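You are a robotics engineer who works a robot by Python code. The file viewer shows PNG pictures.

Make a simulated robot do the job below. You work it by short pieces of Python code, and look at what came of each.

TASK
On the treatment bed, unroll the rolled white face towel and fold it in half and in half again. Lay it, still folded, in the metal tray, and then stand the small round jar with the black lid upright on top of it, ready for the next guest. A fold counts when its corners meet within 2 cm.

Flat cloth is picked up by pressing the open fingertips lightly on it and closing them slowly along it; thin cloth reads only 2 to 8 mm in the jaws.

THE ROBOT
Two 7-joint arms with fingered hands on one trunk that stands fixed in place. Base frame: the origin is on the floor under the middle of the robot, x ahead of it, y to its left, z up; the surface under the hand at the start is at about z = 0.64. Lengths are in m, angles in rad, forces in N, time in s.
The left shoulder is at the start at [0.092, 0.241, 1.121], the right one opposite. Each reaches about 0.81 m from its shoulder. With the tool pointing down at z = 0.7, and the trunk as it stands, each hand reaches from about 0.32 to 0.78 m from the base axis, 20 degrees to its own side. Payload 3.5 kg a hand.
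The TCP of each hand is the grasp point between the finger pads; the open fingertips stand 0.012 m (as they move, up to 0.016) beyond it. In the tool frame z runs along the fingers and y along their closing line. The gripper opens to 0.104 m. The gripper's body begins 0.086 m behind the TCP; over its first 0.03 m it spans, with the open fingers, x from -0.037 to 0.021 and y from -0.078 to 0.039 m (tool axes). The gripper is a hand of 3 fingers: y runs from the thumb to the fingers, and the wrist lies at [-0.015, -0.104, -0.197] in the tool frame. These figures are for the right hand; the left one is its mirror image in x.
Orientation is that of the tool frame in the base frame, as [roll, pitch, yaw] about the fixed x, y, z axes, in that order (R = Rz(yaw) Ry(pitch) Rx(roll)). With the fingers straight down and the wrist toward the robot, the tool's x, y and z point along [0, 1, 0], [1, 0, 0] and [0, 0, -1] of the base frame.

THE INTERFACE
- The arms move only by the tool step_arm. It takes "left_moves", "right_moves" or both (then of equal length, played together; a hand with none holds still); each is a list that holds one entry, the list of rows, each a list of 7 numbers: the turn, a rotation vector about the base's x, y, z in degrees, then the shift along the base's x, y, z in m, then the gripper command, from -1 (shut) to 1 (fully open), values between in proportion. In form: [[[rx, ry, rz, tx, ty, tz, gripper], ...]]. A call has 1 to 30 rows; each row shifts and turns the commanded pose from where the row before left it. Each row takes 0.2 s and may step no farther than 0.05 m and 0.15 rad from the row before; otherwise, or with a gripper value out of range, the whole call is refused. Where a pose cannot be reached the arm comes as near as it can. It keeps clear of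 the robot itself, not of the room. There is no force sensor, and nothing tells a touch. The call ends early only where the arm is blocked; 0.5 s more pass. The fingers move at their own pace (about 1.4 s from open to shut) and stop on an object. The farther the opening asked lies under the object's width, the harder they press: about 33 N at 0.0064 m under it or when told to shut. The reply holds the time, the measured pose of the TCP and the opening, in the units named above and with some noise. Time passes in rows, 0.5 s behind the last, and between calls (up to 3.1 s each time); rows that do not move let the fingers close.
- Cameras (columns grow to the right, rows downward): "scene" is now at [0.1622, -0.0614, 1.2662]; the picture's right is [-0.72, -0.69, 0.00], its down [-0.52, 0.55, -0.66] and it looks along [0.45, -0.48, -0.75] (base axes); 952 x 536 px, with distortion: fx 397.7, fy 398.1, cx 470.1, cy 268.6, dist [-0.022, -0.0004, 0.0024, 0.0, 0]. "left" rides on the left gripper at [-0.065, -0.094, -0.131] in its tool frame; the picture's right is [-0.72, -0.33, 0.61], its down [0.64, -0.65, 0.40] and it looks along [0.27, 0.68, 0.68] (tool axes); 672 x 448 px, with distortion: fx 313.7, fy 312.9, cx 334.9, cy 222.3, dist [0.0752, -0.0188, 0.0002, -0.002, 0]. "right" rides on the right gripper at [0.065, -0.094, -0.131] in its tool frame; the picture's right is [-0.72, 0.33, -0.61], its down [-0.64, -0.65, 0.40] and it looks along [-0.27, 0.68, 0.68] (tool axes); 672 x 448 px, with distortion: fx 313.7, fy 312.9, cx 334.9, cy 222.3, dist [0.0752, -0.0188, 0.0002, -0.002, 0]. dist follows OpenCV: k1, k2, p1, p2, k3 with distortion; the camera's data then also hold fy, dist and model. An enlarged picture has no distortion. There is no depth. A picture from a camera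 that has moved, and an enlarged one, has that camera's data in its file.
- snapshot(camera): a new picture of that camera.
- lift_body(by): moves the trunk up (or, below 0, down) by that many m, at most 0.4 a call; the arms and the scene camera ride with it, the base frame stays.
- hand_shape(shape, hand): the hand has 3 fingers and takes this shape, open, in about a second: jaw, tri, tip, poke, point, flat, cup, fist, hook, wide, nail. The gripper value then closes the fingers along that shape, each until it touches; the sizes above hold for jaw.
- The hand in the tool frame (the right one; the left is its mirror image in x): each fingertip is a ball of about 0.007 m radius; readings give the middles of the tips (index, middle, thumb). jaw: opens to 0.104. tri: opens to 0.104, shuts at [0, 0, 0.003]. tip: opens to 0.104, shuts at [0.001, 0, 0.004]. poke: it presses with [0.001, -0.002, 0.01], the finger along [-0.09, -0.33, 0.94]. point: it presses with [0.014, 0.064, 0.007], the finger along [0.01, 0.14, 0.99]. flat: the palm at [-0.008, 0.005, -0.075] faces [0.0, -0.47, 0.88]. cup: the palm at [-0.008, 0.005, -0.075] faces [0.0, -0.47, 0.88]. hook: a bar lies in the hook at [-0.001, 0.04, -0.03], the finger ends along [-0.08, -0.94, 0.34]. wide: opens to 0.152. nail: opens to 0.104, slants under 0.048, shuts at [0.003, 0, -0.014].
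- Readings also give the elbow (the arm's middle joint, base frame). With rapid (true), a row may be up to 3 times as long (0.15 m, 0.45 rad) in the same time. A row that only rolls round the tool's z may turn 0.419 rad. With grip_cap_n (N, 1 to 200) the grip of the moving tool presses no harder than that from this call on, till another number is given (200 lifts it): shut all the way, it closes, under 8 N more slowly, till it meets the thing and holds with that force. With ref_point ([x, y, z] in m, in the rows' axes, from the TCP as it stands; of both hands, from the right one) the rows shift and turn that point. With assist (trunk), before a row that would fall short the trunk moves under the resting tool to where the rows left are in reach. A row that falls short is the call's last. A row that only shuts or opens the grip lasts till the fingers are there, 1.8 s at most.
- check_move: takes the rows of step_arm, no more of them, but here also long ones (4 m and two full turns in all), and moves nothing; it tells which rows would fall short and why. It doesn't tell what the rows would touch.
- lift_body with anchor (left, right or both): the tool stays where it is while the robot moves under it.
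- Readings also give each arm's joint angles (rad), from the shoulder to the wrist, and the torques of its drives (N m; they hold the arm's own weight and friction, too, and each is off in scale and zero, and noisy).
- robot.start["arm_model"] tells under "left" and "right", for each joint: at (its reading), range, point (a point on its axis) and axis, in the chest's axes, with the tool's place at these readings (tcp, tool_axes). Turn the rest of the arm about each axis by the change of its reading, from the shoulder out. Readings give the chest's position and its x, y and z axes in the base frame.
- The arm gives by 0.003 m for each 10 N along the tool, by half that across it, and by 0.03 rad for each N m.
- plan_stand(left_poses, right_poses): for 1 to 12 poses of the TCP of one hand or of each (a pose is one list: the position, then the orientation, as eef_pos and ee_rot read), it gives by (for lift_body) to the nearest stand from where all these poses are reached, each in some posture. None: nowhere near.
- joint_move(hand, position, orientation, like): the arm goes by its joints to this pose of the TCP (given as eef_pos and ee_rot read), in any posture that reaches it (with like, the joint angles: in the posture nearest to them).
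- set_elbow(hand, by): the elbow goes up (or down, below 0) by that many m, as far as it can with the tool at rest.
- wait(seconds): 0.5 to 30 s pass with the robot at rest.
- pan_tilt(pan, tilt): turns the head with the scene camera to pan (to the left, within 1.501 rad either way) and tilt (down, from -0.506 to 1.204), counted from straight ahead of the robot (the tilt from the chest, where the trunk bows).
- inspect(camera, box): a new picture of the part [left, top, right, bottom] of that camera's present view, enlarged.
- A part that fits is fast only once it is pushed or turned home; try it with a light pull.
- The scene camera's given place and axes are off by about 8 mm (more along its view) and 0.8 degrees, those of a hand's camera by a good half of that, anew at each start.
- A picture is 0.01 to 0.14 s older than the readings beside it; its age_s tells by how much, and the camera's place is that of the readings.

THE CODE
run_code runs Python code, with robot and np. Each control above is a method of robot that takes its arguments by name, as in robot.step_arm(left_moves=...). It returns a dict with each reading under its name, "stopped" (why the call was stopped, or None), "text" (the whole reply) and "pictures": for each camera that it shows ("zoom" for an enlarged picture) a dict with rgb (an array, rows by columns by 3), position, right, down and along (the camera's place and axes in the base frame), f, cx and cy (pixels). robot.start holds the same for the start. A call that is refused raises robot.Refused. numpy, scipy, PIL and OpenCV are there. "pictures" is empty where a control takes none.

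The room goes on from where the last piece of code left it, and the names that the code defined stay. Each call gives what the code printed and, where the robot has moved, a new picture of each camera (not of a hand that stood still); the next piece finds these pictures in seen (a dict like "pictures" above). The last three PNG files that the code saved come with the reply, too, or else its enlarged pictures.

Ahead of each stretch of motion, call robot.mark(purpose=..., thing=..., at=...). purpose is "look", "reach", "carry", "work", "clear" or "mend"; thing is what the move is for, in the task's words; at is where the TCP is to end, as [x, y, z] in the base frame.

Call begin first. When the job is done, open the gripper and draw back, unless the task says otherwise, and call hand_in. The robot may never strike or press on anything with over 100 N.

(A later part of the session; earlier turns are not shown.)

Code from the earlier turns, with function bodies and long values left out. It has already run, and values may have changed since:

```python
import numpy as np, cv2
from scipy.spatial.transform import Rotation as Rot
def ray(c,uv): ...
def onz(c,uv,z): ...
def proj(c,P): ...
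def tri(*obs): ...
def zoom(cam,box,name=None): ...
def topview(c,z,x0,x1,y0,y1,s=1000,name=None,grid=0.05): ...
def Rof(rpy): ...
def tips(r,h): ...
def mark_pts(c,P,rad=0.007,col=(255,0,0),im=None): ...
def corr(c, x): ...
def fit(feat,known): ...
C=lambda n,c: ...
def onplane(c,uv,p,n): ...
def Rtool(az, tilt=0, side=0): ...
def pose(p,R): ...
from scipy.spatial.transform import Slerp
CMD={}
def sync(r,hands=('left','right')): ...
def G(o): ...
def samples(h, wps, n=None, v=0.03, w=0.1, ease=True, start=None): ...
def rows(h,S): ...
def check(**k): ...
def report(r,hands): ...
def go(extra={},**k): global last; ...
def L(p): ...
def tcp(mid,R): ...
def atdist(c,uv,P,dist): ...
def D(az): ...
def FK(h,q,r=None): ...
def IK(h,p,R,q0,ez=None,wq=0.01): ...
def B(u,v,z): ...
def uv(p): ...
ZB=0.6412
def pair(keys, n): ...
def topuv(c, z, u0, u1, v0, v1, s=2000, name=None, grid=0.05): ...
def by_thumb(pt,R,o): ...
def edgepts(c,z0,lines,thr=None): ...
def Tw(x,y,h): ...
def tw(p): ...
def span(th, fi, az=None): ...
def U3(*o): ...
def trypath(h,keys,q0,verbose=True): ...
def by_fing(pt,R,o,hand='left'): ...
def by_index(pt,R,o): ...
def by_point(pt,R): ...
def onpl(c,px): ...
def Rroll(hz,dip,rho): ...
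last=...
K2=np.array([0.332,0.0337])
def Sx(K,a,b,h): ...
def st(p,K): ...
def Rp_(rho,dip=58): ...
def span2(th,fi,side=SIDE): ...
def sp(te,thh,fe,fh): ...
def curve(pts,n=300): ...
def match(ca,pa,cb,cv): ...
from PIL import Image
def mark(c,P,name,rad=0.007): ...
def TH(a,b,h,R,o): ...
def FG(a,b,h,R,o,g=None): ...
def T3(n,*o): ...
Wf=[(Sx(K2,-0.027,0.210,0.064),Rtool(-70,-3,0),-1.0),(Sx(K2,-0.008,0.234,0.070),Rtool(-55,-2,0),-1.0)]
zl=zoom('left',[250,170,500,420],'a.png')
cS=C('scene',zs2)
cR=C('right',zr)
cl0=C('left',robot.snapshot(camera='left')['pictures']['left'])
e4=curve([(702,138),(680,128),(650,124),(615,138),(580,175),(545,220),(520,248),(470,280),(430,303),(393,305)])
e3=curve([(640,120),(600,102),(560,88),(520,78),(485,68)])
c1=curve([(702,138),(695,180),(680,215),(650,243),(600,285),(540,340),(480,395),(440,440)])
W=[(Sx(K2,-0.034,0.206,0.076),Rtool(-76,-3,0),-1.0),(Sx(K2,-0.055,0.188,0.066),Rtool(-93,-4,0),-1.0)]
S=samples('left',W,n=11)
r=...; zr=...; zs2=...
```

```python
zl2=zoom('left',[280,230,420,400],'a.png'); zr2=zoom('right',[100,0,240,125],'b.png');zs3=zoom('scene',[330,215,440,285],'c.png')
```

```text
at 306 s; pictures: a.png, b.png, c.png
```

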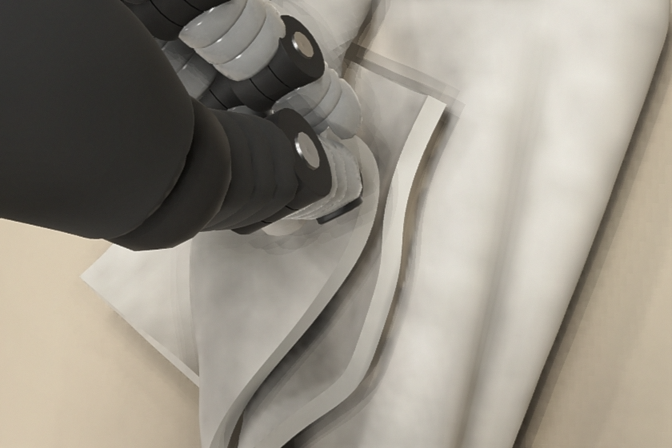

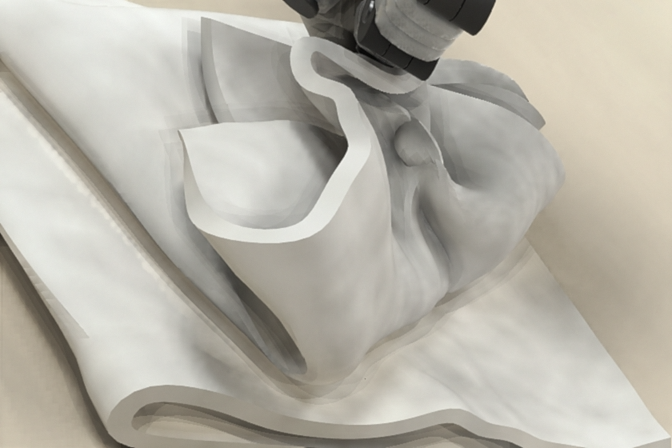

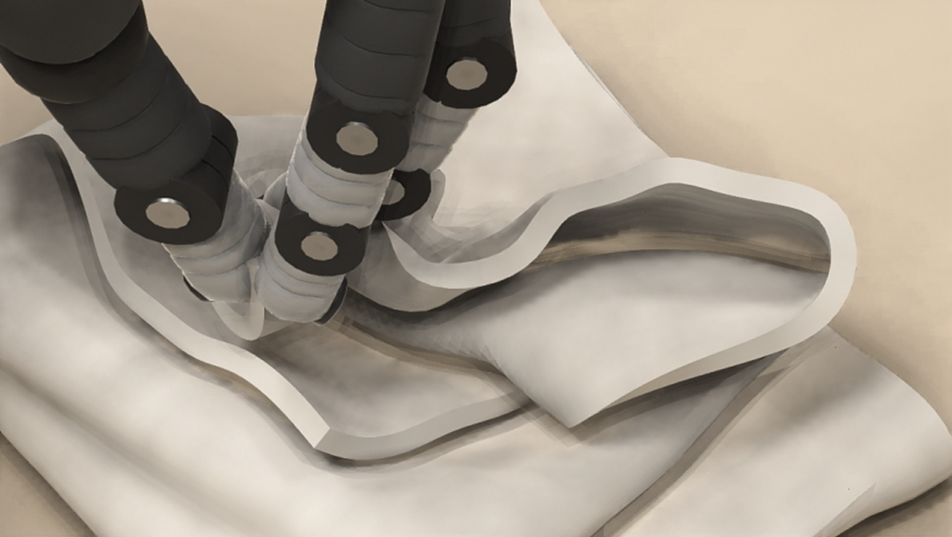

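```python
cs=C('scene',zs3);cr=C('right',zr2);cl=C('left',zl2);cS=C('scene',zs2);cR=C('right',zr);cl0=C('left',robot.snapshot(camera='left')['pictures']['left'])
T3('K2',(cr,(205,20)),(cs,(322,438)),(cl,(436,100)))
T3('pleat',(cr,(182,133)),(cs,(572,425)))
eS=curve([(572,425),(640,385),(720,360),(790,330),(835,290),(843,240),(815,205),(750,185),(680,168),(620,185),(560,200),(530,245),(490,270),(430,272),(395,235)],600)
for px in [(192,180),(195,215),(225,233),(265,236),(305,230),(335,190),(358,145),(345,100),(310,80),(300,50),(330,45),(400,85)]:
    out=sorted([(tri((cr,px),(cs,q))[1][0],i) for i,q in enumerate(eS)])
    # local minima
    er=np.array([tri((cr,px),(cs,q))[1][0] for q in eS]);idx=[i for i in range(1,599) if er[i]<=er[i-1] and er[i]<=er[i+1] and er[i]<0.002]
    print(px,[(st(tri((cr,px),(cs,eS[i]))[0],K2).tolist(),eS[i].round().tolist(),proj(cl0,tri((cr,px),(cs,eS[i]))[0])[0].round().tolist()) for i in idx])
print('hinge',[st(onz(cr,(305,378),ZB+h),K2) for h in (0.018,0.025)])
Image.fromarray(zoom('left',[270,160,420,300])['rgb']).save('a.png')
```

```text
4.0, 225.0]), ([-0.0785, 0.2192, 0.0614], [520.0, 251.0], [324.0, 225.0]), ([-0.0784, 0.219, 0.0613], [519.0, 252.0], [324.0, 225.0]), ([-0.0783, 0.2188, 0.0611], [518.0, 253.0], [324.0, 226.0]), ([-0.0781, 0.2184, 0.0609], [516.0, 254.0], [325.0, 226.0]), ([-0.078, 0.2182, 0.0608], [514.0, 255.0], [325.0, 227.0]), ([-0.0779, 0.218, 0.0606], [513.0, 256.0], [325.0, 227.0]), ([-0.0778, 0.2178, 0.0605], [512.0, 256.0], [326.0, 227.0]), ([-0.0777, 0.2176, 0.0604], [511.0, 257.0], [326.0, 228.0]), ([-0.0775, 0.2172, 0.0601], [508.0, 259.0], [326.0, 228.0]), ([-0.0774, 0.217, 0.06], [507.0, 259.0], [327.0, 229.0]), ([-0.0772, 0.2168, 0.0598], [506.0, 260.0], [327.0, 229.0]), ([-0.0771, 0.2166, 0.0597], [504.0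, 261.0], [327.0, 229.0]), ([-0.0769, 0.2161, 0.0594], [502.0, 263.0], [327.0, 230.0]), ([-0.0768, 0.2159, 0.0593], [501.0, 263.0], [328.0, 230.0]), ([-0.0767, 0.2157, 0.0592], [499.0, 264.0], [328.0, 231.0]), ([-0.0766, 0.2155, 0.059], [498.0, 265.0], [328.0, 231.0]), ([-0.0765, 0.2153, 0.0589], [497.0, 266.0], [328.0, 231.0]), ([-0.0763, 0.2149, 0.0587], [495.0, 267.0], [329.0, 232.0]), ([-0.0762, 0.2147, 0.0585], [493.0, 268.0], [329.0, 233.0]), ([-0.076, 0.2145, 0.0584], [492.0, 269.0], [329.0, 233.0]), ([-0.0759, 0.2143, 0.0583], [491.0, 269.0], [330.0, 233.0]), ([-0.0758, 0.2141, 0.0581], [490.0, 270.0], [330.0, 234.0]), ([-0.0755, 0.2137, 0.058], [487.0, 270.0], [330.0, 234.0]), ([-0.0754, 0.2135, 0.0579], [485.0, 270.0], [330.0, 235.0]), ([-0.0751, 0.2131, 0.0577], [482.0, 270.0], [331.0, 235.0]), ([-0.0748, 0.2128, 0.0576], [479.0, 270.0], [331.0, 236.0]), ([-0.0745, 0.2124, 0.0574], [476.0, 270.0], [331.0, 237.0]), ([-0.0744, 0.2122, 0.0573], [475.0, 270.0], [331.0, 237.0]), ([-0.0741, 0.2118, 0.0572], [472.0, 271.0], [332.0, 238.0]), ([-0.0739, 0.2116, 0.0571], [471.0, 271.0], [332.0, 238.0]), ([-0.0736, 0.2112, 0.0569], [468.0, 271.0], [332.0, 239.0]), ([-0.0733, 0.2109, 0.0568], [465.0, 271.0], [332.0, 240.0]), ([-0.073, 0.2105, 0.0566], [462.0, 271.0], [333.0, 240.0]), ([-0.0729, 0.2103, 0.0565], [460.0, 271.0], [333.0, 241.0]), ([-0.0726, 0.2099, 0.0564], [458.0, 271.0], [333.0, 242.0]), ([-0.0723, 0.2095, 0.0562], [455.0, 271.0], [333.0, 242.0]), ([-0.072, 0.2091, 0.056], [452.0, 271.0], [334.0, 243.0]), ([-0.0717, 0.2087, 0.0559], [449.0, 271.0], [334.0, 244.0]), ([-0.0716, 0.2086, 0.0558], [447.0, 271.0], [334.0, 244.0]), ([-0.0713, 0.2082, 0.0556], [444.0, 272.0], [335.0, 245.0]), ([-0.071, 0.2078, 0.0555], [442.0, 272.0], [335.0, 246.0]), ([-0.0707, 0.2074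, 0.0553], [439.0, 272.0], [335.0, 246.0]), ([-0.0704, 0.207, 0.0552], [436.0, 272.0], [335.0, 247.0]), ([-0.0703, 0.2068, 0.0551], [434.0, 272.0], [336.0, 247.0]), ([-0.07, 0.2064, 0.0549], [431.0, 272.0], [336.0, 248.0])]
(330, 45) [([-0.0907, 0.245, 0.0782], [685.0, 169.0], [293.0, 185.0]), ([-0.0903, 0.2445, 0.0781], [681.0, 168.0], [293.0, 186.0]), ([-0.0901, 0.2444, 0.078], [679.0, 168.0], [294.0, 186.0]), ([-0.09, 0.2442, 0.0779], [678.0, 169.0], [294.0, 187.0]), ([-0.0899, 0.244, 0.0778], [677.0, 169.0], [294.0, 187.0]), ([-0.0896, 0.2436, 0.0776], [674.0, 170.0], [294.0, 188.0]), ([-0.0895, 0.2434, 0.0775], [672.0, 170.0], [294.0, 188.0]), ([-0.0893, 0.2432, 0.0774], [671.0, 171.0], [295.0, 188.0]), ([-0.0892, 0.243, 0.0773], [670.0, 171.0], [295.0, 189.0]), ([-0.0891, 0.2428, 0.0772], [668.0, 171.0], [295.0, 189.0]), ([-0.089, 0.2426, 0.0771], [667.0, 172.0], [295.0, 189.0]), ([-0.0887, 0.2422, 0.0769], [664.0, 173.0], [295.0, 190.0]), ([-0.0886, 0.242, 0.0768], [663.0, 173.0], [296.0, 190.0]), ([-0.0884, 0.2418, 0.0767], [661.0, 173.0], [296.0, 191.0]), ([-0.0883, 0.2416, 0.0766], [660.0, 174.0], [296.0, 191.0]), ([-0.0882, 0.2414, 0.0765], [659.0, 174.0], [296.0, 191.0]), ([-0.088, 0.2412, 0.0764], [657.0, 174.0], [296.0, 192.0]), ([-0.0879, 0.241, 0.0763], [656.0, 175.0], [296.0, 192.0]), ([-0.0876, 0.2406, 0.0761], [653.0, 176.0], [297.0, 193.0]), ([-0.0875, 0.2404, 0.076], [652.0, 176.0], [297.0, 193.0]), ([-0.0874, 0.2402, 0.0759], [650.0, 176.0], [297.0, 193.0]), ([-0.0873, 0.24, 0.0758], [649.0, 177.0], [297.0, 194.0]), ([-0.0871, 0.2398, 0.0757], [647.0, 177.0], [298.0, 194.0]), ([-0.087, 0.2396, 0.0756], [646.0, 178.0], [298.0, 194.0]), ([-0.0867, 0.2393, 0.0754], [643.0, 178.0], [298.0, 195.0]), ([-0.0866, 0.2391, 0.0753], [642.0, 179.0], [298.0, 195.0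]), ([-0.0865, 0.2389, 0.0752], [640.0, 179.0], [298.0, 196.0]), ([-0.0863, 0.2387, 0.075], [639.0, 180.0], [299.0, 196.0]), ([-0.0862, 0.2385, 0.0749], [638.0, 180.0], [299.0, 196.0]), ([-0.0861, 0.2383, 0.0748], [636.0, 180.0], [299.0, 197.0]), ([-0.0859, 0.2381, 0.0747], [635.0, 181.0], [299.0, 197.0]), ([-0.0857, 0.2377, 0.0745], [632.0, 182.0], [299.0, 198.0]), ([-0.0855, 0.2375, 0.0744], [631.0, 182.0], [300.0, 198.0]), ([-0.0854, 0.2373, 0.0743], [629.0, 182.0], [300.0, 198.0]), ([-0.0853, 0.2371, 0.0742], [628.0, 183.0], [300.0, 199.0]), ([-0.0851, 0.2369, 0.0741], [626.0, 183.0], [300.0, 199.0]), ([-0.085, 0.2367, 0.074], [625.0, 184.0], [300.0, 199.0]), ([-0.0848, 0.2363, 0.0738], [622.0, 184.0], [301.0, 200.0]), ([-0.0846, 0.2361, 0.0737], [621.0, 185.0], [301.0, 201.0]), ([-0.0845, 0.2359, 0.0736], [619.0, 185.0], [301.0, 201.0]), ([-0.0844, 0.2357, 0.0735], [618.0, 186.0], [301.0, 201.0]), ([-0.0842, 0.2355, 0.0734], [617.0, 186.0], [301.0, 202.0]), ([-0.0841, 0.2353, 0.0733], [615.0, 186.0], [302.0, 202.0]), ([-0.0838, 0.2349, 0.0731], [612.0, 187.0], [302.0, 203.0]), ([-0.0837, 0.2347, 0.073], [611.0, 187.0], [302.0, 203.0]), ([-0.0836, 0.2345, 0.0729], [609.0, 188.0], [302.0, 203.0]), ([-0.0834, 0.2343, 0.0728], [608.0, 188.0], [302.0, 204.0]), ([-0.0833, 0.2341, 0.0727], [607.0, 188.0], [303.0, 204.0]), ([-0.083, 0.2337, 0.0725], [604.0, 189.0], [303.0, 205.0]), ([-0.0829, 0.2335, 0.0724], [602.0, 189.0], [303.0, 205.0]), ([-0.0827, 0.2333, 0.0723], [601.0, 190.0], [303.0, 205.0]), ([-0.0826, 0.2331, 0.0722], [600.0, 190.0], [303.0, 206.0]), ([-0.0823, 0.2327, 0.072], [597.0, 191.0], [304.0, 206.0]), ([-0.0822, 0.2325, 0.0719], [595.0, 191.0], [304.0, 207.0]), ([-0.0821, 0.2323, 0.0718], [594.0, 192.0], [304.0, 207.0]), ([-0.0819, 0.2321, 0.0717], [593.0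, 192.0], [304.0, 207.0]), ([-0.0818, 0.2319, 0.0716], [591.0, 192.0], [304.0, 208.0]), ([-0.0815, 0.2315, 0.0714], [588.0, 193.0], [305.0, 208.0]), ([-0.0814, 0.2313, 0.0713], [587.0, 193.0], [305.0, 209.0]), ([-0.0813, 0.2311, 0.0712], [585.0, 194.0], [305.0, 209.0]), ([-0.0811, 0.231, 0.0711], [584.0, 194.0], [305.0, 209.0]), ([-0.081, 0.2308, 0.071], [583.0, 194.0], [306.0, 210.0]), ([-0.0807, 0.2304, 0.0708], [580.0, 195.0], [306.0, 211.0]), ([-0.0806, 0.2302, 0.0707], [578.0, 195.0], [306.0, 211.0]), ([-0.0805, 0.23, 0.0706], [577.0, 196.0], [306.0, 211.0]), ([-0.0803, 0.2298, 0.0705], [576.0, 196.0], [306.0, 212.0]), ([-0.0802, 0.2296, 0.0704], [574.0, 196.0], [307.0, 212.0]), ([-0.0799, 0.2292, 0.0702], [571.0, 197.0], [307.0, 213.0]), ([-0.0798, 0.229, 0.0701], [570.0, 198.0], [307.0, 213.0]), ([-0.0796, 0.2288, 0.07], [569.0, 198.0], [307.0, 213.0]), ([-0.0795, 0.2286, 0.0699], [567.0, 198.0], [307.0, 214.0]), ([-0.0794, 0.2284, 0.0698], [566.0, 199.0], [308.0, 214.0]), ([-0.0791, 0.228, 0.0696], [563.0, 199.0], [308.0, 215.0]), ([-0.079, 0.2278, 0.0695], [561.0, 200.0], [308.0, 215.0]), ([-0.0788, 0.2276, 0.0694], [560.0, 200.0], [308.0, 215.0]), ([-0.0787, 0.2272, 0.0691], [558.0, 202.0], [309.0, 216.0]), ([-0.0785, 0.2267, 0.0687], [556.0, 206.0], [310.0, 217.0]), ([-0.0784, 0.2262, 0.0682], [554.0, 210.0], [310.0, 217.0]), ([-0.0782, 0.2257, 0.0678], [551.0, 213.0], [311.0, 218.0]), ([-0.078, 0.2251, 0.0674], [549.0, 217.0], [312.0, 219.0]), ([-0.0779, 0.2246, 0.0669], [546.0, 221.0], [313.0, 220.0]), ([-0.0777, 0.2241, 0.0665], [544.0, 224.0], [314.0, 221.0]), ([-0.0775, 0.2236, 0.0661], [541.0, 228.0], [314.0, 221.0]), ([-0.0672, 0.2069, 0.0567], [433.0, 272.0], [332.0, 251.0]), ([-0.0649, 0.2055, 0.0571], [414.0, 255.0], [331.0, 255.0])]
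(400, 85) []
hinge [array([-0.0811,  0.2701,  0.018 ]), array([-0.0865,  0.2775,  0.025 ])]
at 306 s; pictures: a.png
```

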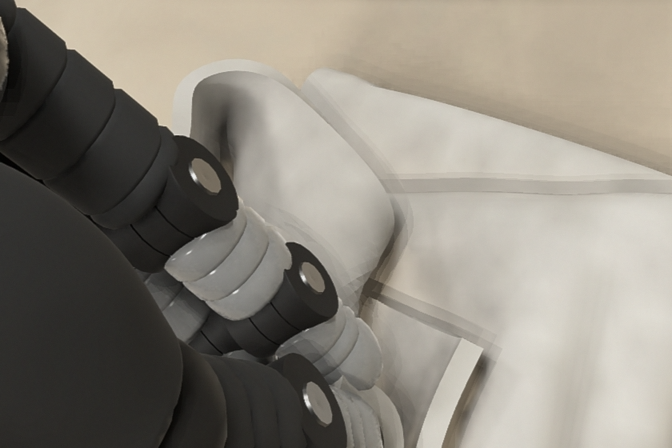

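```python
def scan(c,px,others,h0=0.0,h1=0.12):
    hs=np.arange(h0,h1,0.0005);P=np.array([onz(c,px,ZB+h) for h in hs]);cost=0
    for c2,cv in others:
        q=proj(c2,P);w=(P-np.array(c2['position']))@np.array(c2['along'])
        d=np.linalg.norm(q[:,None]-cv[None],axis=2).min(1)*w/c2['f'];cost=cost+d**2
    i=np.argmin(cost);return P[i],round(float(np.sqrt(cost[i])),4)
zl3=zoom('left',[270,160,420,300]);cl3=C('left',zl3)
eL=curve([(395,235),(385,185),(340,130),(295,85),(260,68),(220,67),(190,85),(180,125)])
T3('K2',(cr,(205,20)),(cs,(322,438)),(cl,(436,100)))
T3('pleat',(cr,(182,133)),(cs,(572,425)))
for px in [(192,180),(195,215),(225,233),(265,236),(305,230),(335,190),(358,145)]:
    P,er=scan(cr,px,[(cs,eS[:330]),(cl3,eL)]);print(px,st(P,K2),er,proj(cs,P)[0].round(),proj(cl3,P)[0].round())
print([st(p,K2) for p in tips(last,'left')])
```

```text
K2 [-0.076   0.1793  0.0371] [0.0004, 0.0005, 0.0001]
pleat [-0.0927  0.2168  0.0321] [0.0001, 0.0001]
(192, 180) [-0.1053  0.2491  0.045 ] 0.0004 [765. 339.] [292.  85.]
(195, 215) [-0.1056  0.2547  0.0415] 0.0021 [797. 340.] [287.  83.]
(225, 233) [-0.1046  0.2637  0.046 ] 0.001 [836. 296.] [250.  68.]
(265, 236) [-0.1003  0.2682  0.051 ] 0.0004 [844. 251.] [217.  69.]
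(305, 230) [-0.0942  0.2687  0.055 ] 0.0007 [826. 212.] [191.  83.]
(335, 190) [-0.0864  0.26    0.0595] 0.0002 [757. 188.] [182. 115.]
(358, 145) [-0.0823  0.2543  0.067 ] 0.0068 [711. 156.] [163. 125.]
[array([-0.0651,  0.1848,  0.0609]), array([-0.0493,  0.1933,  0.0595]), array([-0.0543,  0.1786,  0.0619])]
at 306 s; pictures: 618_zoom.png
```

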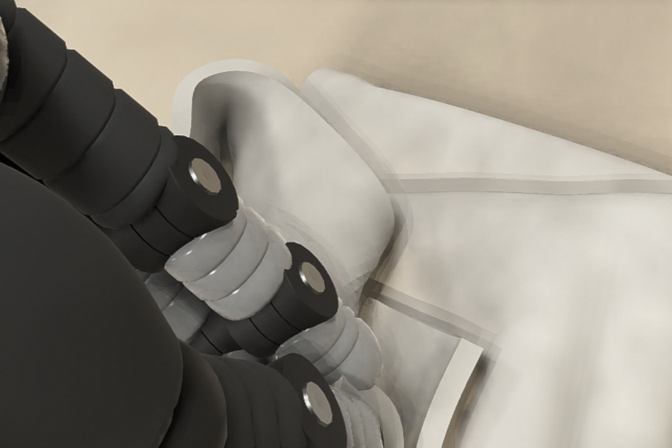

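```python
qR=np.array(last['right_joint angles']);print(last['text'])
am=robot.start['arm_model']['right'];print([j['range'] for j in am['joints']] if 'joints' in am else am)
cU=Sx(K2,-0.096,0.260,0.047);print(cU)
for az in (120,135,150,165,180):
  for tl in (-10,-25,-35):
    R=Rtool(az,tl,0);q=qR.copy()
    p0,R0,_=CMD['right']
    ok=None
    for s in np.linspace(0,1,15)[1:]:
        Rs=Slerp([0,1],Rot.from_matrix([R0,R]))(s).as_matrix();q,e,el=IK('right',p0+(cU-p0)*s,Rs,q)
    pp,RR,pts=FK('right',q);print(az,tl,np.round(q,2),'%.4f %.1f'%(e,np.degrees(Rot.from_matrix(RR@R.T).magnitude())),np.round(el,2),np.round(pts[5],2))
```

```text
clock: 306.4
left_eef_pos: [0.6692, 0.023, 0.7063]
left_ee_rot: [-3.07, 0.005, -0.059]
left_opening: 0.0
left_shape: jaw
left_fingertips: [[-0.0067, 0.0012, 0.0042], [0.0112, 0.0028, 0.0054], [0.0007, -0.0089, 0.0038]]
left_joint angles: [1.862, 0.237, -1.258, 1.059, 1.73, -1.347, -0.871]
left_joint torques: [14.51, 0.67, 6.1, 1.17, 0.54, 0.36, -0.29]
left_elbow: [0.4755, 0.2851, 0.8757]
right_eef_pos: [0.7359, -0.2449, 0.73]
right_ee_rot: [2.968, 0.002, 2.481]
right_opening: 0.0312
right_shape: jaw
right_fingertips: [[0.0054, 0.0224, 0.0042], [-0.0109, 0.0223, 0.003], [-0.0002, -0.0229, 0.0036]]
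right_joint angles: [1.906, 0.853, -1.401, 1.278, 1.923, -0.915, -0.642]
right_joint torques: [14.6, 0.59, 6.56, 0.48, 0.4, 0.53, 0.03]
right_elbow: [0.3958, -0.4494, 0.8967]
left joints allow a turn about the tool's z of: [0.524, -3.142]
trunk travel left (down, up): [-0.021, 0.733]
chest position: [0.1606, -0.0001, 0.9271]
chest axes: [[0.8959, 0.0, -0.4442], [0.0, 1.0, 0.0], [0.4442, 0.0, 0.8959]]
head pan, tilt: [-0.251, 0.85]
{'at': [-0.51749, 1.02381, 0.71384, 2.49233, 0.94126, -1.27165, 0.51819], 'range': [[-1.15192, 2.96706], [-0.40143, 2.56563], [-2.56563, 2.56563], [0.03491, 2.51327], [-2.86234, 2.86234], [-2.00713, 2.00713], [-3.00197, 3.00197]], 'point': [[0.02, -0.1735, 0.0], [0.02, -0.2405, 0.0], [-0.0033, -0.3178, -0.0409], [-0.0308, -0.5079, -0.1331], [0.0547, -0.4883, -0.1003], [0.2003, -0.3985, -0.0193], [0.2416, -0.3985, -0.0557]], 'axis': [[0.0, -1.0, 0.0], [-0.8691, 0.0, 0.4947], [-0.2573, -0.8541, -0.452], [-0.2496, -0.3931, 0.8849], [0.7694, 0.4744, 0.4278], [0.3283, -0.8681, 0.3722], [0.7504, 0.0003, -0.661]], 'slides': [False, False, False, False, False, False, False], 'tcp': [0.3423, -0.3833, -0.1915], 'tool_axes': [[-0.001, 1.0, -0.0006], [0.9795, 0.0011, 0.2015], [0.2015, -0.0004, -0.9795]]}
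[ 0.6593 -0.0588  0.6882]
120 -10 [ 1.97  0.2  -1.5   0.93  1.95 -1.49 -1.39] 0.0000 0.0 [ 0.48 -0.27  0.9 ] [ 0.71 -0.11  0.9 ]
120 -25 [ 2.04  0.16 -1.62  1.05  1.8  -1.46 -1.22] 0.0000 0.0 [ 0.48 -0.26  0.92] [ 0.68 -0.06  0.91]
120 -35 [ 2.08  0.1  -1.69  1.09  1.7  -1.47 -1.11] 0.0000 0.0 [ 0.48 -0.24  0.93] [ 0.66 -0.03  0.91]
135 -10 [ 1.97  0.11 -1.5   0.77  1.95 -1.63 -1.68] 0.0000 0.0 [ 0.48 -0.24  0.9 ] [ 0.72 -0.1   0.9 ]
135 -25 [ 2.03  0.14 -1.61  1.04  1.8  -1.52 -1.47] 0.0000 0.0 [ 0.48 -0.25  0.92] [ 0.68 -0.06  0.91]
135 -35 [ 2.08  0.13 -1.68  1.15  1.69 -1.48 -1.34] 0.0000 0.0 [ 0.48 -0.25  0.93] [ 0.65 -0.03  0.91]
150 -10 [ 1.98  0.   -1.52  0.6   1.93 -1.76 -1.98] 0.0000 0.0 [ 0.48 -0.21  0.91] [ 0.73 -0.08  0.9 ]
150 -25 [ 2.03  0.13 -1.6   1.03  1.79 -1.58 -1.72] 0.0000 0.0 [ 0.48 -0.25  0.92] [ 0.68 -0.05  0.91]
150 -35 [ 2.07  0.16 -1.67  1.21  1.68 -1.5  -1.57] 0.0000 0.0 [ 0.48 -0.26  0.93] [ 0.64 -0.03  0.91]
165 -10 [ 2.   -0.12 -1.55  0.41  1.88 -1.87 -2.3 ] 0.0000 0.0 [ 0.47 -0.18  0.91] [ 0.73 -0.06  0.9 ]
165 -25 [ 2.03  0.13 -1.6   1.04  1.78 -1.63 -1.96] 0.0000 0.0 [ 0.48 -0.25  0.92] [ 0.67 -0.05  0.91]
165 -35 [ 2.07  0.19 -1.66  1.27  1.66 -1.51 -1.8 ] 0.0000 0.0 [ 0.48 -0.27  0.93] [ 0.64 -0.04  0.91]
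180 -10 [ 2.   -0.25 -1.61  0.2   1.81 -1.96 -2.65] 0.0005 0.2 [ 0.46 -0.14  0.91] [ 0.73 -0.04  0.9 ]
180 -25 [ 2.03  0.12 -1.6   1.06  1.75 -1.67 -2.2 ] 0.0000 0.0 [ 0.48 -0.25  0.92] [ 0.67 -0.04  0.91]
180 -35 [ 2.06  0.22 -1.64  1.32  1.64 -1.53 -2.05] 0.0000 0.0 [ 0.48 -0.28  0.92] [ 0.63 -0.04  0.91]
at 306 s; pictures: none, as the robot has not moved
```

```python
W=[(Sx(K2,-0.062,0.188,0.064),Rtool(-125,-20,0),-1.0),(Sx(K2,-0.070,0.189,0.055),Rtool(-158,-32,0),-1.0)]
S=samples('left',W,n=13)
r=check(left=S)
_=trypath('left',[(p,R) for p,R,g in S[::3]],np.array(last['left_joint angles']))
if 'every row' in r['text']:
    robot.mark(purpose='mend',thing='turned-back corner of the towel',at=list(map(float,S[-1][0])))
    r=go(left=S)
    print([st(p,K2) for p in tips(last,'left')])
    zl=zoom('left',[260,190,460,400],'a.png');zr=zoom('right',[70,0,250,135],'b.png');zs2=zoom('scene',[320,205,450,300],'c.png')
```

```text
every row is in reach
left fingertips at the last pose, as now bent (base frame): [[0.655, 0.025, 0.691], [0.661, 0.007, 0.689], [0.666, 0.02, 0.696]]
    [ 1.87  0.23 -1.26  1.04  1.73 -1.36 -0.89] err 0.0000 0.0 elbow [0.48 0.28 0.88] wrist [0.694 0.109 0.912]
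    [ 1.93  0.11 -1.31  0.9   1.72 -1.5  -1.15] err 0.0000 0.0 elbow [0.48 0.25 0.89] wrist [0.7   0.074 0.922]
    [ 1.97  0.   -1.38  0.82  1.67 -1.62 -1.41] err 0.0000 0.0 elbow [0.48 0.21 0.91] wrist [0.693 0.033 0.927]
    [ 1.98  0.01 -1.44  0.95  1.61 -1.64 -1.62] err 0.0000 0.0 elbow [0.48 0.21 0.91] wrist [0.669 0.008 0.924]
    [ 1.98  0.02 -1.48  1.05  1.57 -1.64 -1.73] err 0.0000 0.0 elbow [0.48 0.22 0.91] wrist [ 0.65  -0.003  0.919]
left pos [0.6566 0.0182 0.6947] err mm [-2.7  1.3 -1.5] rot err [ 0.1  0.  -0.2] open 0.0 
   q [1.981, 0.03, -1.473, 1.068, 1.566, -1.646, -1.724] tau [14.82, 0.14, 6.42, 0.16, 0.39, 0.01, -0.34] elbow [0.4824, 0.2207, 0.9033]
t 309.5 stopped None chest [0.1602, 0.0006, 0.9259] []
[array([-0.071 ,  0.1801,  0.0493]), array([-0.0715,  0.1975,  0.0495]), array([-0.0625,  0.1873,  0.055 ])]
at 311 s; pictures: scene, left, a.png, b.png, c.png
```

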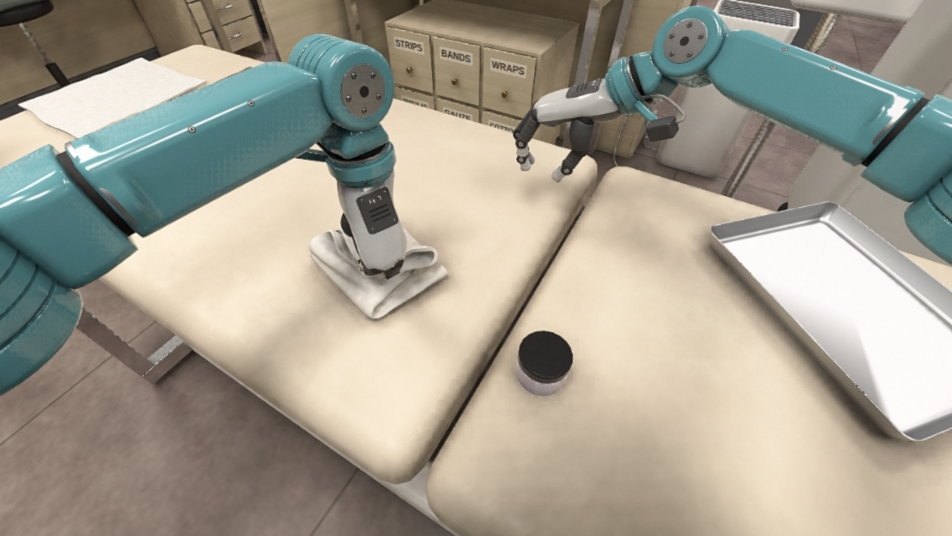

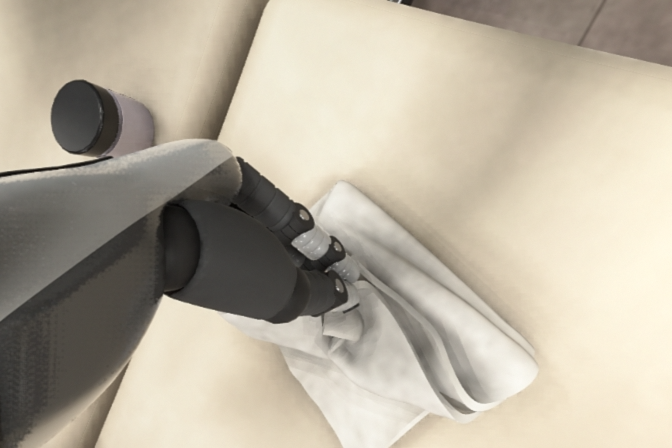

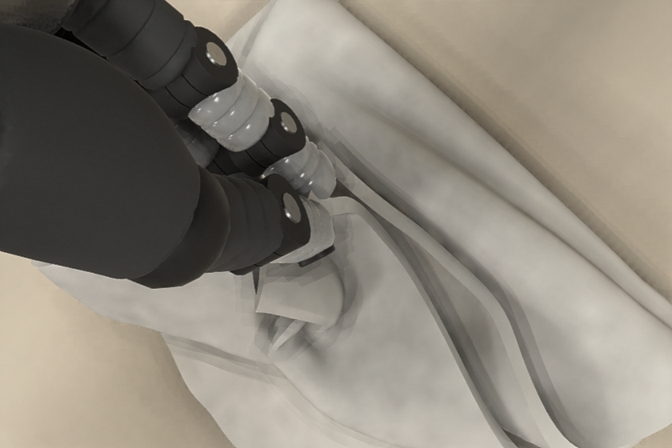

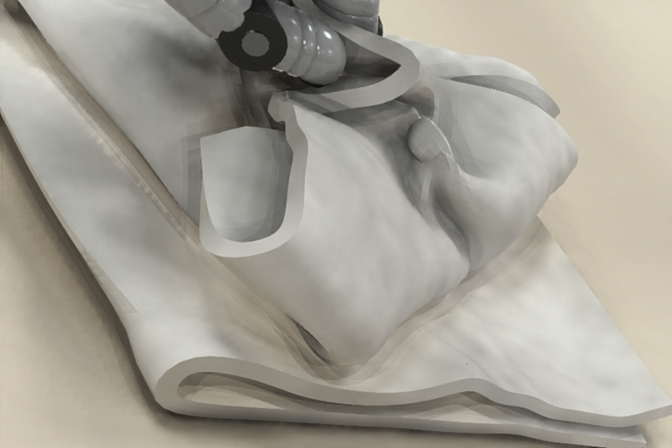

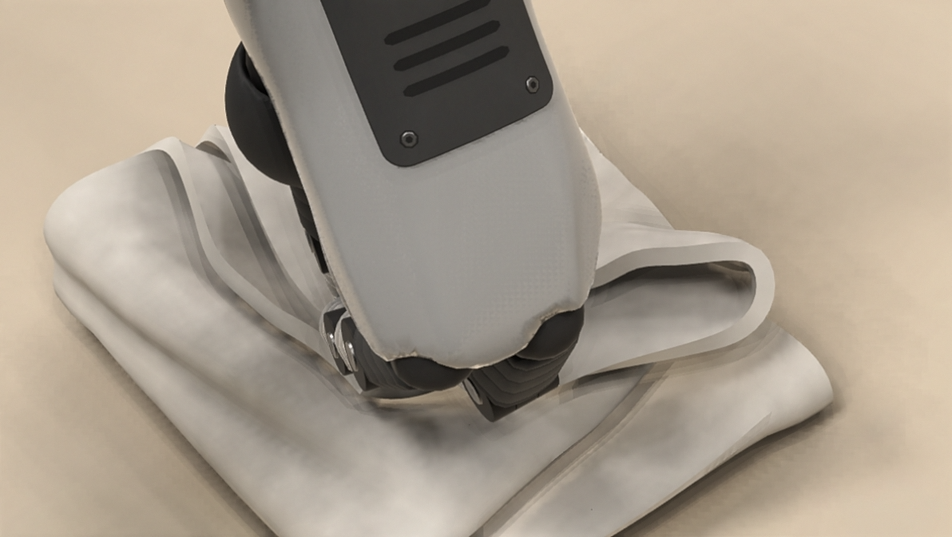

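```python
cs=C('scene',zs2);cr=C('right',zr);cl=C('left',zl)
eS=curve([(560,395),(600,368),(660,355),(715,340),(755,315),(766,285),(752,258),(715,245),(650,255),(598,275)],600)
for px in [(203,140),(206,200),(208,235),(235,250),(270,243),(293,215),(298,160),(290,115)]:
    P,er=scan(cr,px,[(cs,eS)],0.025,0.075);print(px,st(P,K2),er,proj(cs,P)[0].round())
print('hinge',[st(onz(cr,(345,368),ZB+h),K2) for h in (0.016,0.022)])
for px in [(410,70),(280,105),(428,140)]: print(px,[st(onz(cr,px,ZB+h),K2) for h in (0.04,0.05,0.06)])
for px in [(300,320),(345,290),(260,310)]: print('L',px,[st(onz(cl,px,ZB+h),K2) for h in (0.04,0.05,0.06)])
zr2=zoom('right',[100,10,200,110],'a.png');zs3=zoom('scene',[390,235,450,290],'b.png')
```

```text
(203, 140) [-0.1003  0.2261  0.033 ] 0.0003 [597. 368.]
(206, 200) [-0.106   0.2458  0.0325] 0.0001 [684. 348.]
(208, 235) [-0.1076  0.254   0.03  ] 0.0013 [718. 345.]
(235, 250) [-0.1081  0.2653  0.037 ] 0.0001 [758. 305.]
(270, 243) [-0.1042  0.2687  0.0435] 0.0004 [760. 270.]
(293, 215) [-0.0996  0.2644  0.0485] 0.0001 [733. 251.]
(298, 160) [-0.095   0.2512  0.0525] 0.0001 [672. 251.]
(290, 115) [-0.0904  0.2347  0.0515] 0.0005 [599. 272.]
hinge [array([-0.0799,  0.274 ,  0.016 ]), array([-0.0845,  0.2801,  0.022 ])]
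(410, 70) [array([-0.0334,  0.1792,  0.04  ]), array([-0.0451,  0.1966,  0.05  ]), array([-0.0567,  0.214 ,  0.06  ])]
(280, 105) [array([-0.0816,  0.2147,  0.04  ]), array([-0.0903,  0.2299,  0.05  ]), array([-0.0991,  0.2452,  0.06  ])]
(428, 140) [array([-0.0408,  0.2091,  0.04  ]), array([-0.052 ,  0.2247,  0.05  ]), array([-0.0632,  0.2403,  0.06  ])]
L (300, 320) [array([-0.0427,  0.2117,  0.04  ]), array([-0.0436,  0.2066,  0.05  ]), array([-0.0446,  0.2014,  0.06  ])]
L (345, 290) [array([-0.0423,  0.1958,  0.04  ]), array([-0.0432,  0.1916,  0.05  ]), array([-0.0441,  0.1874,  0.06  ])]
L (260, 310) [array([-0.0511,  0.22  ,  0.04  ]), array([-0.0515,  0.2144,  0.05  ]), array([-0.052 ,  0.2088,  0.06  ])]
at 311 s; pictures: a.png, b.png
```

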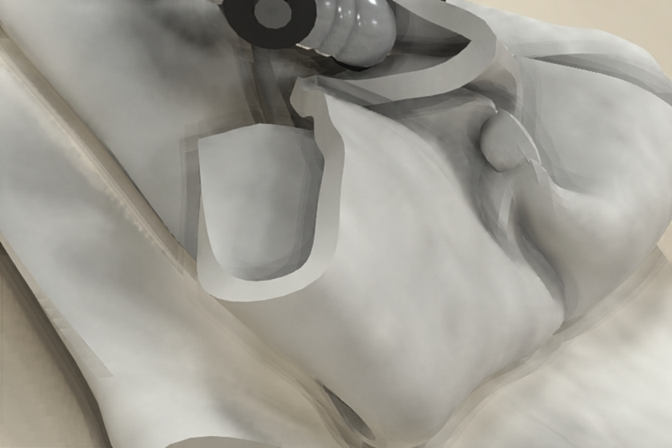

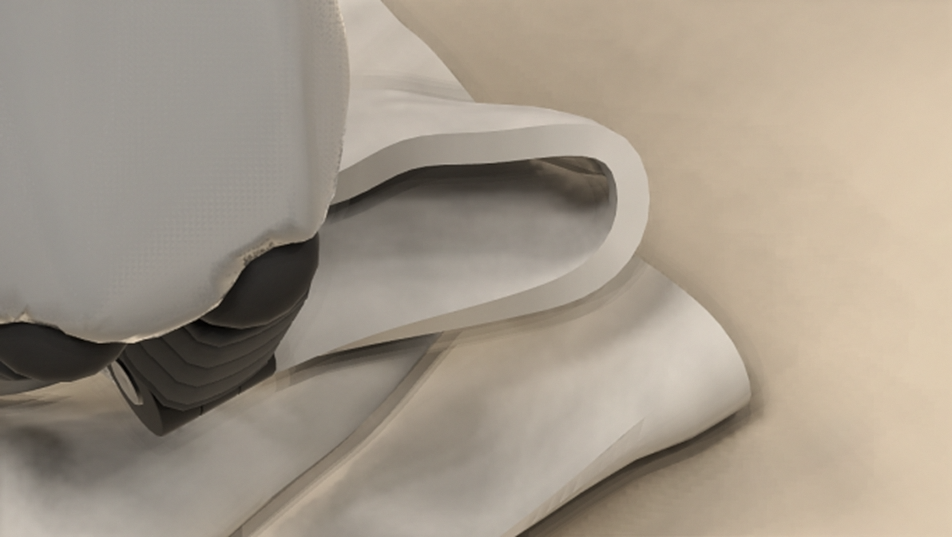

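```python
def FGr(a,b,h,R,o,g=None): return (by_fing(Sx(K2,a,b,h),R,o,'right'),R,G(o) if g is None else g)
RU=Rtool(186,-42,-22)
WU=[FGr(-0.135,0.315,0.058,Rtool(165,-36,-20),0.032),FGr(-0.123,0.279,0.031,RU,0.032),FGr(-0.102,0.259,0.0245,RU,0.032)]
SU=samples('right',WU[:2],n=21,w=0.13)
SU2=samples('right',WU[2:],n=4,start=SU[-1])
r=check(right=SU+SU2)
out=trypath('right',[(p,R) for p,R,g in SU[::2]+SU2[-1:]],np.array(last['right_joint angles']))
pl,Rl,ptsL=FK('left',np.array(last['left_joint angles']));print('left pts',np.round(ptsL,3))
pr,Rr_,ptsR=FK('right',out[-1][0]);print('right pts',np.round(ptsR,3))
p,R,g=SU2[-1]
for n,v in [('idx',[0.006,0.023,0.004]),('mid',[-0.011,0.023,0.004]),('th',[0,-0.023,0.003]),('pip',[0.018,0.048,-0.04]),('pip2',[-0.02,0.048,-0.04]),('kn',[0.024,0.041,-0.09]),('kn2',[-0.028,0.041,-0.09]),('cam',[0.065,-0.094,-0.131])]: print(n,st(p+R@np.array(v),K2))
```

```text
every row is in reach
right fingertips at the last pose, as now bent (base frame): [[0.657, -0.068, 0.664], [0.651, -0.053, 0.669], [0.687, -0.059, 0.696]]
    [ 1.91  0.86 -1.4   1.28  1.93 -0.93 -0.66] err 0.0000 0.0 elbow [ 0.4  -0.45  0.9 ] wrist [ 0.662 -0.363  0.908]
    [ 1.91  0.86 -1.38  1.3   1.94 -0.97 -0.81] err 0.0000 0.0 elbow [ 0.39 -0.45  0.89] wrist [ 0.659 -0.361  0.911]
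    [ 1.91  0.86 -1.36  1.35  1.95 -1.06 -1.04] err 0.0000 0.0 elbow [ 0.39 -0.45  0.9 ] wrist [ 0.655 -0.35   0.917]
    [ 1.91  0.85 -1.36  1.4   1.94 -1.14 -1.26] err 0.0000 0.0 elbow [ 0.4  -0.45  0.9 ] wrist [ 0.651 -0.33   0.922]
    [ 1.93  0.82 -1.37  1.45  1.91 -1.21 -1.46] err 0.0000 0.0 elbow [ 0.4  -0.44  0.9 ] wrist [ 0.646 -0.304  0.928]
    [ 1.95  0.78 -1.39  1.5   1.86 -1.27 -1.64] err 0.0000 0.0 elbow [ 0.41 -0.43  0.9 ] wrist [ 0.64  -0.272  0.932]
    [ 1.97  0.73 -1.42  1.55  1.8  -1.33 -1.81] err 0.0000 0.0 elbow [ 0.42 -0.42  0.91] wrist [ 0.632 -0.237  0.933]
    [ 1.99  0.67 -1.46  1.59  1.73 -1.37 -1.98] err 0.0000 0.0 elbow [ 0.43 -0.4   0.91] wrist [ 0.623 -0.201  0.933]
    [ 1.99  0.62 -1.48  1.62  1.68 -1.38 -2.18] err 0.0000 0.0 elbow [ 0.44 -0.39  0.91] wrist [ 0.615 -0.173  0.927]
    [ 1.96  0.58 -1.49  1.62  1.65 -1.34 -2.39] err 0.0000 0.0 elbow [ 0.44 -0.38  0.9 ] wrist [ 0.613 -0.159  0.907]
    [ 1.94  0.57 -1.5   1.61  1.64 -1.33 -2.47] err 0.0000 0.0 elbow [ 0.45 -0.38  0.89] wrist [ 0.613 -0.153  0.9  ]
    [ 1.93  0.47 -1.5   1.51  1.63 -1.32 -2.48] err 0.0000 0.0 elbow [ 0.46 -0.35  0.89] wrist [ 0.626 -0.127  0.893]
left pts [[ 0.178  0.174  0.917]
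 [ 0.178  0.241  0.917]
 [ 0.268  0.244  0.912]
 [ 0.48   0.222  0.904]
 [ 0.55   0.16   0.907]
 [ 0.647 -0.003  0.918]
 [ 0.643 -0.004  0.863]]
right pts [[ 0.178 -0.173  0.917]
 [ 0.178 -0.24   0.917]
 [ 0.258 -0.281  0.909]
 [ 0.459 -0.351  0.891]
 [ 0.529 -0.289  0.89 ]
 [ 0.626 -0.127  0.893]
 [ 0.627 -0.11   0.841]]
idx [-0.1026  0.2672  0.0221]
mid [-0.1029  0.2509  0.0269]
th [-0.0702  0.27    0.0553]
pip [-0.1509  0.2835  0.0324]
pip2 [-0.1515  0.247   0.043 ]
kn [-0.1804  0.3011  0.0699]
kn2 [-0.1813  0.2512  0.0843]
cam [-0.1109  0.3737  0.177 ]
at 311 s; pictures: scene
```

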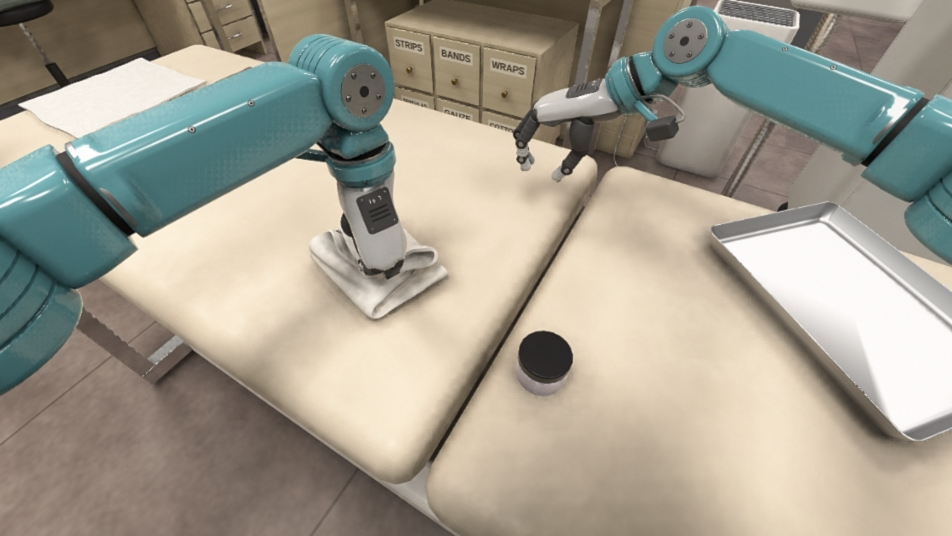

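```python
RU=Rtool(194,-42,-29)
WU=[FGr(-0.135,0.315,0.058,Rtool(170,-36,-26),0.032),FGr(-0.122,0.274,0.031,RU,0.032),FGr(-0.102,0.257,0.0255,RU,0.032)]
SU=samples('right',WU[:2],n=21,w=0.13)
SU2=samples('right',WU[2:],n=4,start=SU[-1])
r=check(right=SU+SU2)
out=trypath('right',[(p,R) for p,R,g in SU[::2]+SU2[-1:]],np.array(last['right_joint angles']),verbose=False);print(out[-1],FK('right',out[-1][0])[2][5])
if 'every row' in r['text']:
    robot.mark(purpose='mend',thing='crease corner of the towel flap',at=list(map(float,SU2[-1][0])))
    r=go(right=SU)
    print([st(p,K2) for p in tips(last,'right')])
    zr=zoom('right',[200,160,440,400],'b.png');zs2=zoom('scene',[340,205,490,320],'c.png')
```

```text
every row is in reach
right fingertips at the last pose, as now bent (base frame): [[0.657, -0.065, 0.664], [0.648, -0.052, 0.67], [0.686, -0.053, 0.697]]
(array([ 1.8777,  0.4791, -1.4254,  1.4166,  1.7228, -1.357 , -2.8136]), np.float64(8.847660392192755e-07), np.float64(0.0002526525862373665)) [ 0.6466 -0.1489  0.8873]
Traceback (most recent call last):
  File "code202", line 10, in <module>
    r=go(right=SU)
  File "code12", line 43, in go
    r=robot.step_arm(**{h+'_moves':[rows(h,S[i:i+30])] for h,S in k.items()},**extra);last=r
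Refused: row 5 steps farther than a row can; nothing moved
at 311 s; pictures: scene
```

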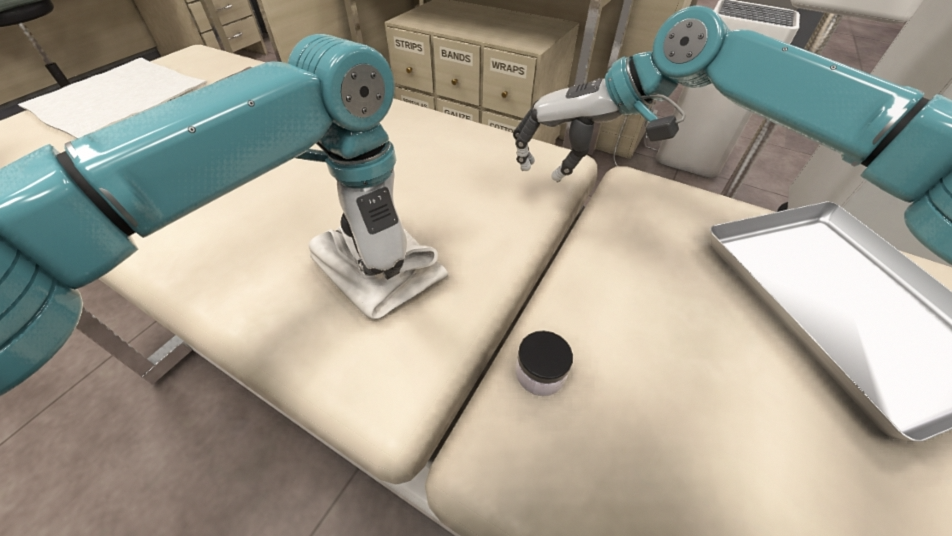

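```python
SU=samples('right',WU[:2],n=26,w=0.13)
print(max(np.linalg.norm(r_[:3]) for r_ in rows('right',SU)))
robot.mark(purpose='mend',thing='crease corner of the towel flap',at=list(map(float,SU2[-1][0])))
r=go(right=SU)
print([st(p,K2) for p in tips(last,'right')])
zr=zoom('right',[200,160,440,400],'b.png');zs2=zoom('scene',[340,205,490,320],'c.png')
```

```text
7.376774828686323
right pos [ 0.655  -0.0808  0.69  ] err mm [-0.2  0.7  0.7] rot err [-0.1  0.3  0.2] open 0.0326 
   q [1.878, 0.562, -1.421, 1.506, 1.737, -1.368, -2.806] tau [14.95, -0.35, 6.19, 0.26, 0.23, 0.09, 0.0] elbow [0.4444, -0.377, 0.8815]
t 316.4 stopped None chest [0.1605, -0.0003, 0.9271] []
[array([-0.1204,  0.2806,  0.0292]), array([-0.1251,  0.2661,  0.035 ]), array([-0.0874,  0.2798,  0.0624])]
at 316 s; pictures: scene, right, b.png, c.png
```

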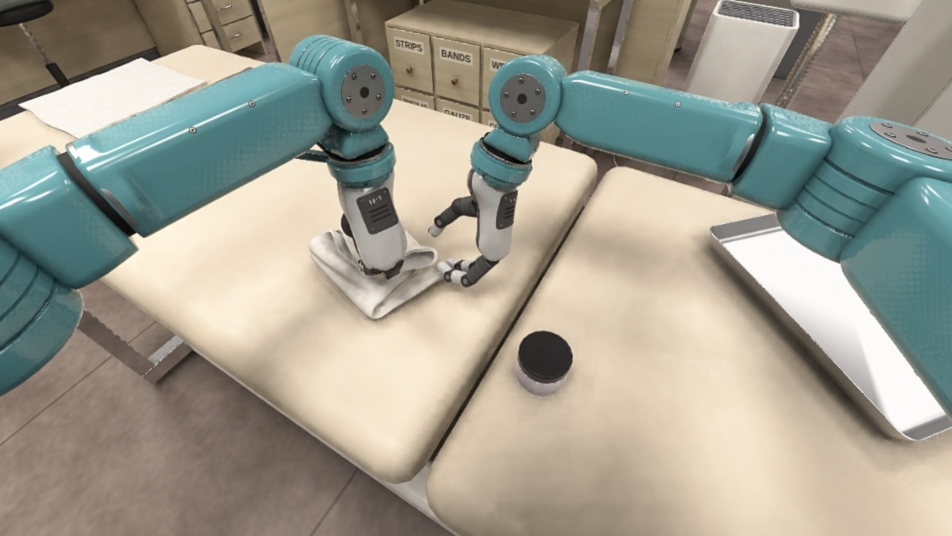

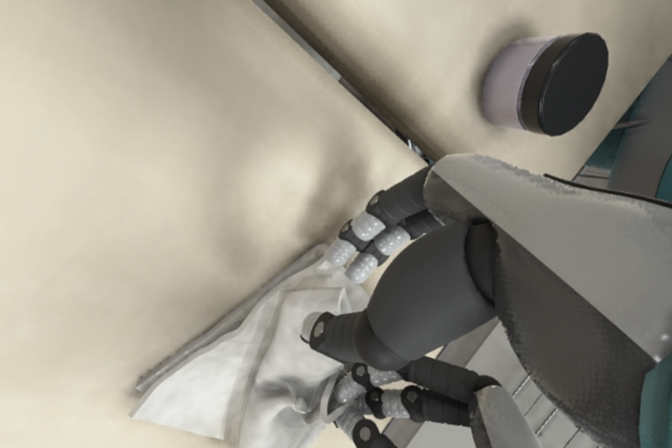

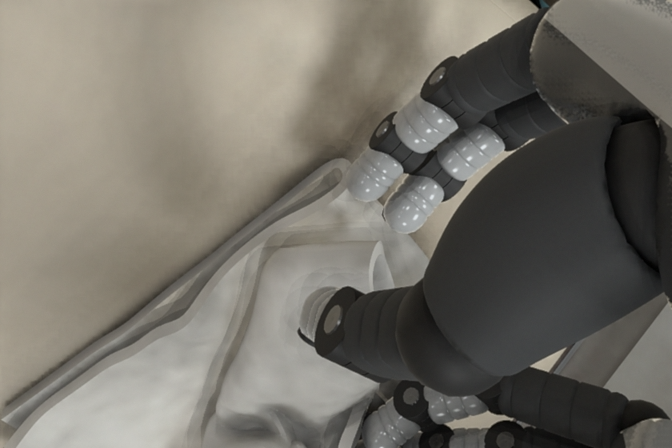

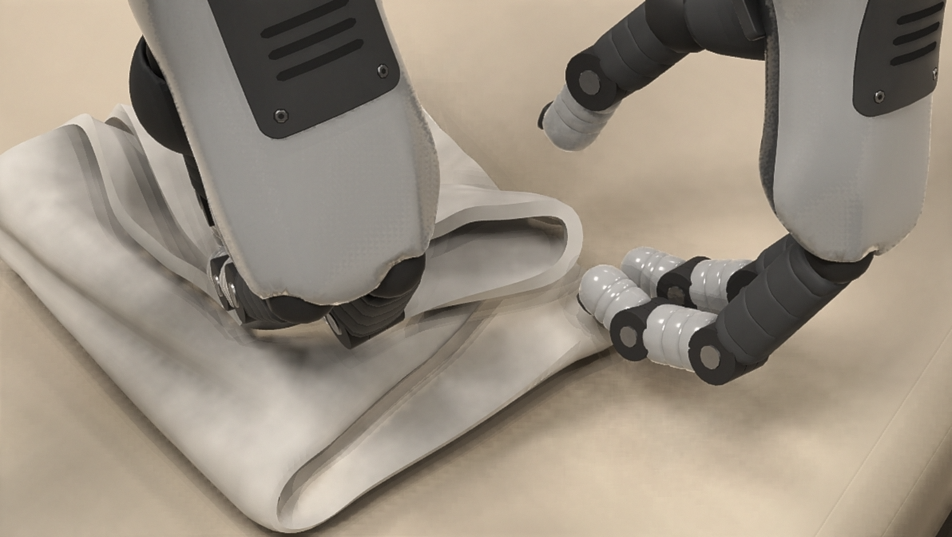

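```python
W=[FGr(-0.117,0.264,0.0228,RU,0.032),FGr(-0.103,0.257,0.021,RU,0.032)]
S=samples('right',W,n=6)
r=go(right=S)
print([st(p,K2) for p in tips(last,'right')])
zr=zoom('right',[240,180,420,380],'b.png');zs2=zoom('scene',[380,220,470,300],'c.png')
```

```text
right pos [ 0.6668 -0.0603  0.6801] err mm [-0.4 -1.3  0.8] rot err [-0.3  0.4 -0. ] open 0.0326 
   q [1.866, 0.476, -1.424, 1.41, 1.717, -1.36, -2.819] tau [15.04, -0.4, 6.28, 0.84, 0.15, 0.18, -0.01] elbow [0.4547, -0.3551, 0.874]
t 317.9 stopped None chest [0.1605, -0.0004, 0.9272] []
[array([-0.1023,  0.2654,  0.0193]), array([-0.107 ,  0.2509,  0.0251]), array([-0.0692,  0.2647,  0.0525])]
at 318 s; pictures: scene, right, b.png, c.png
```

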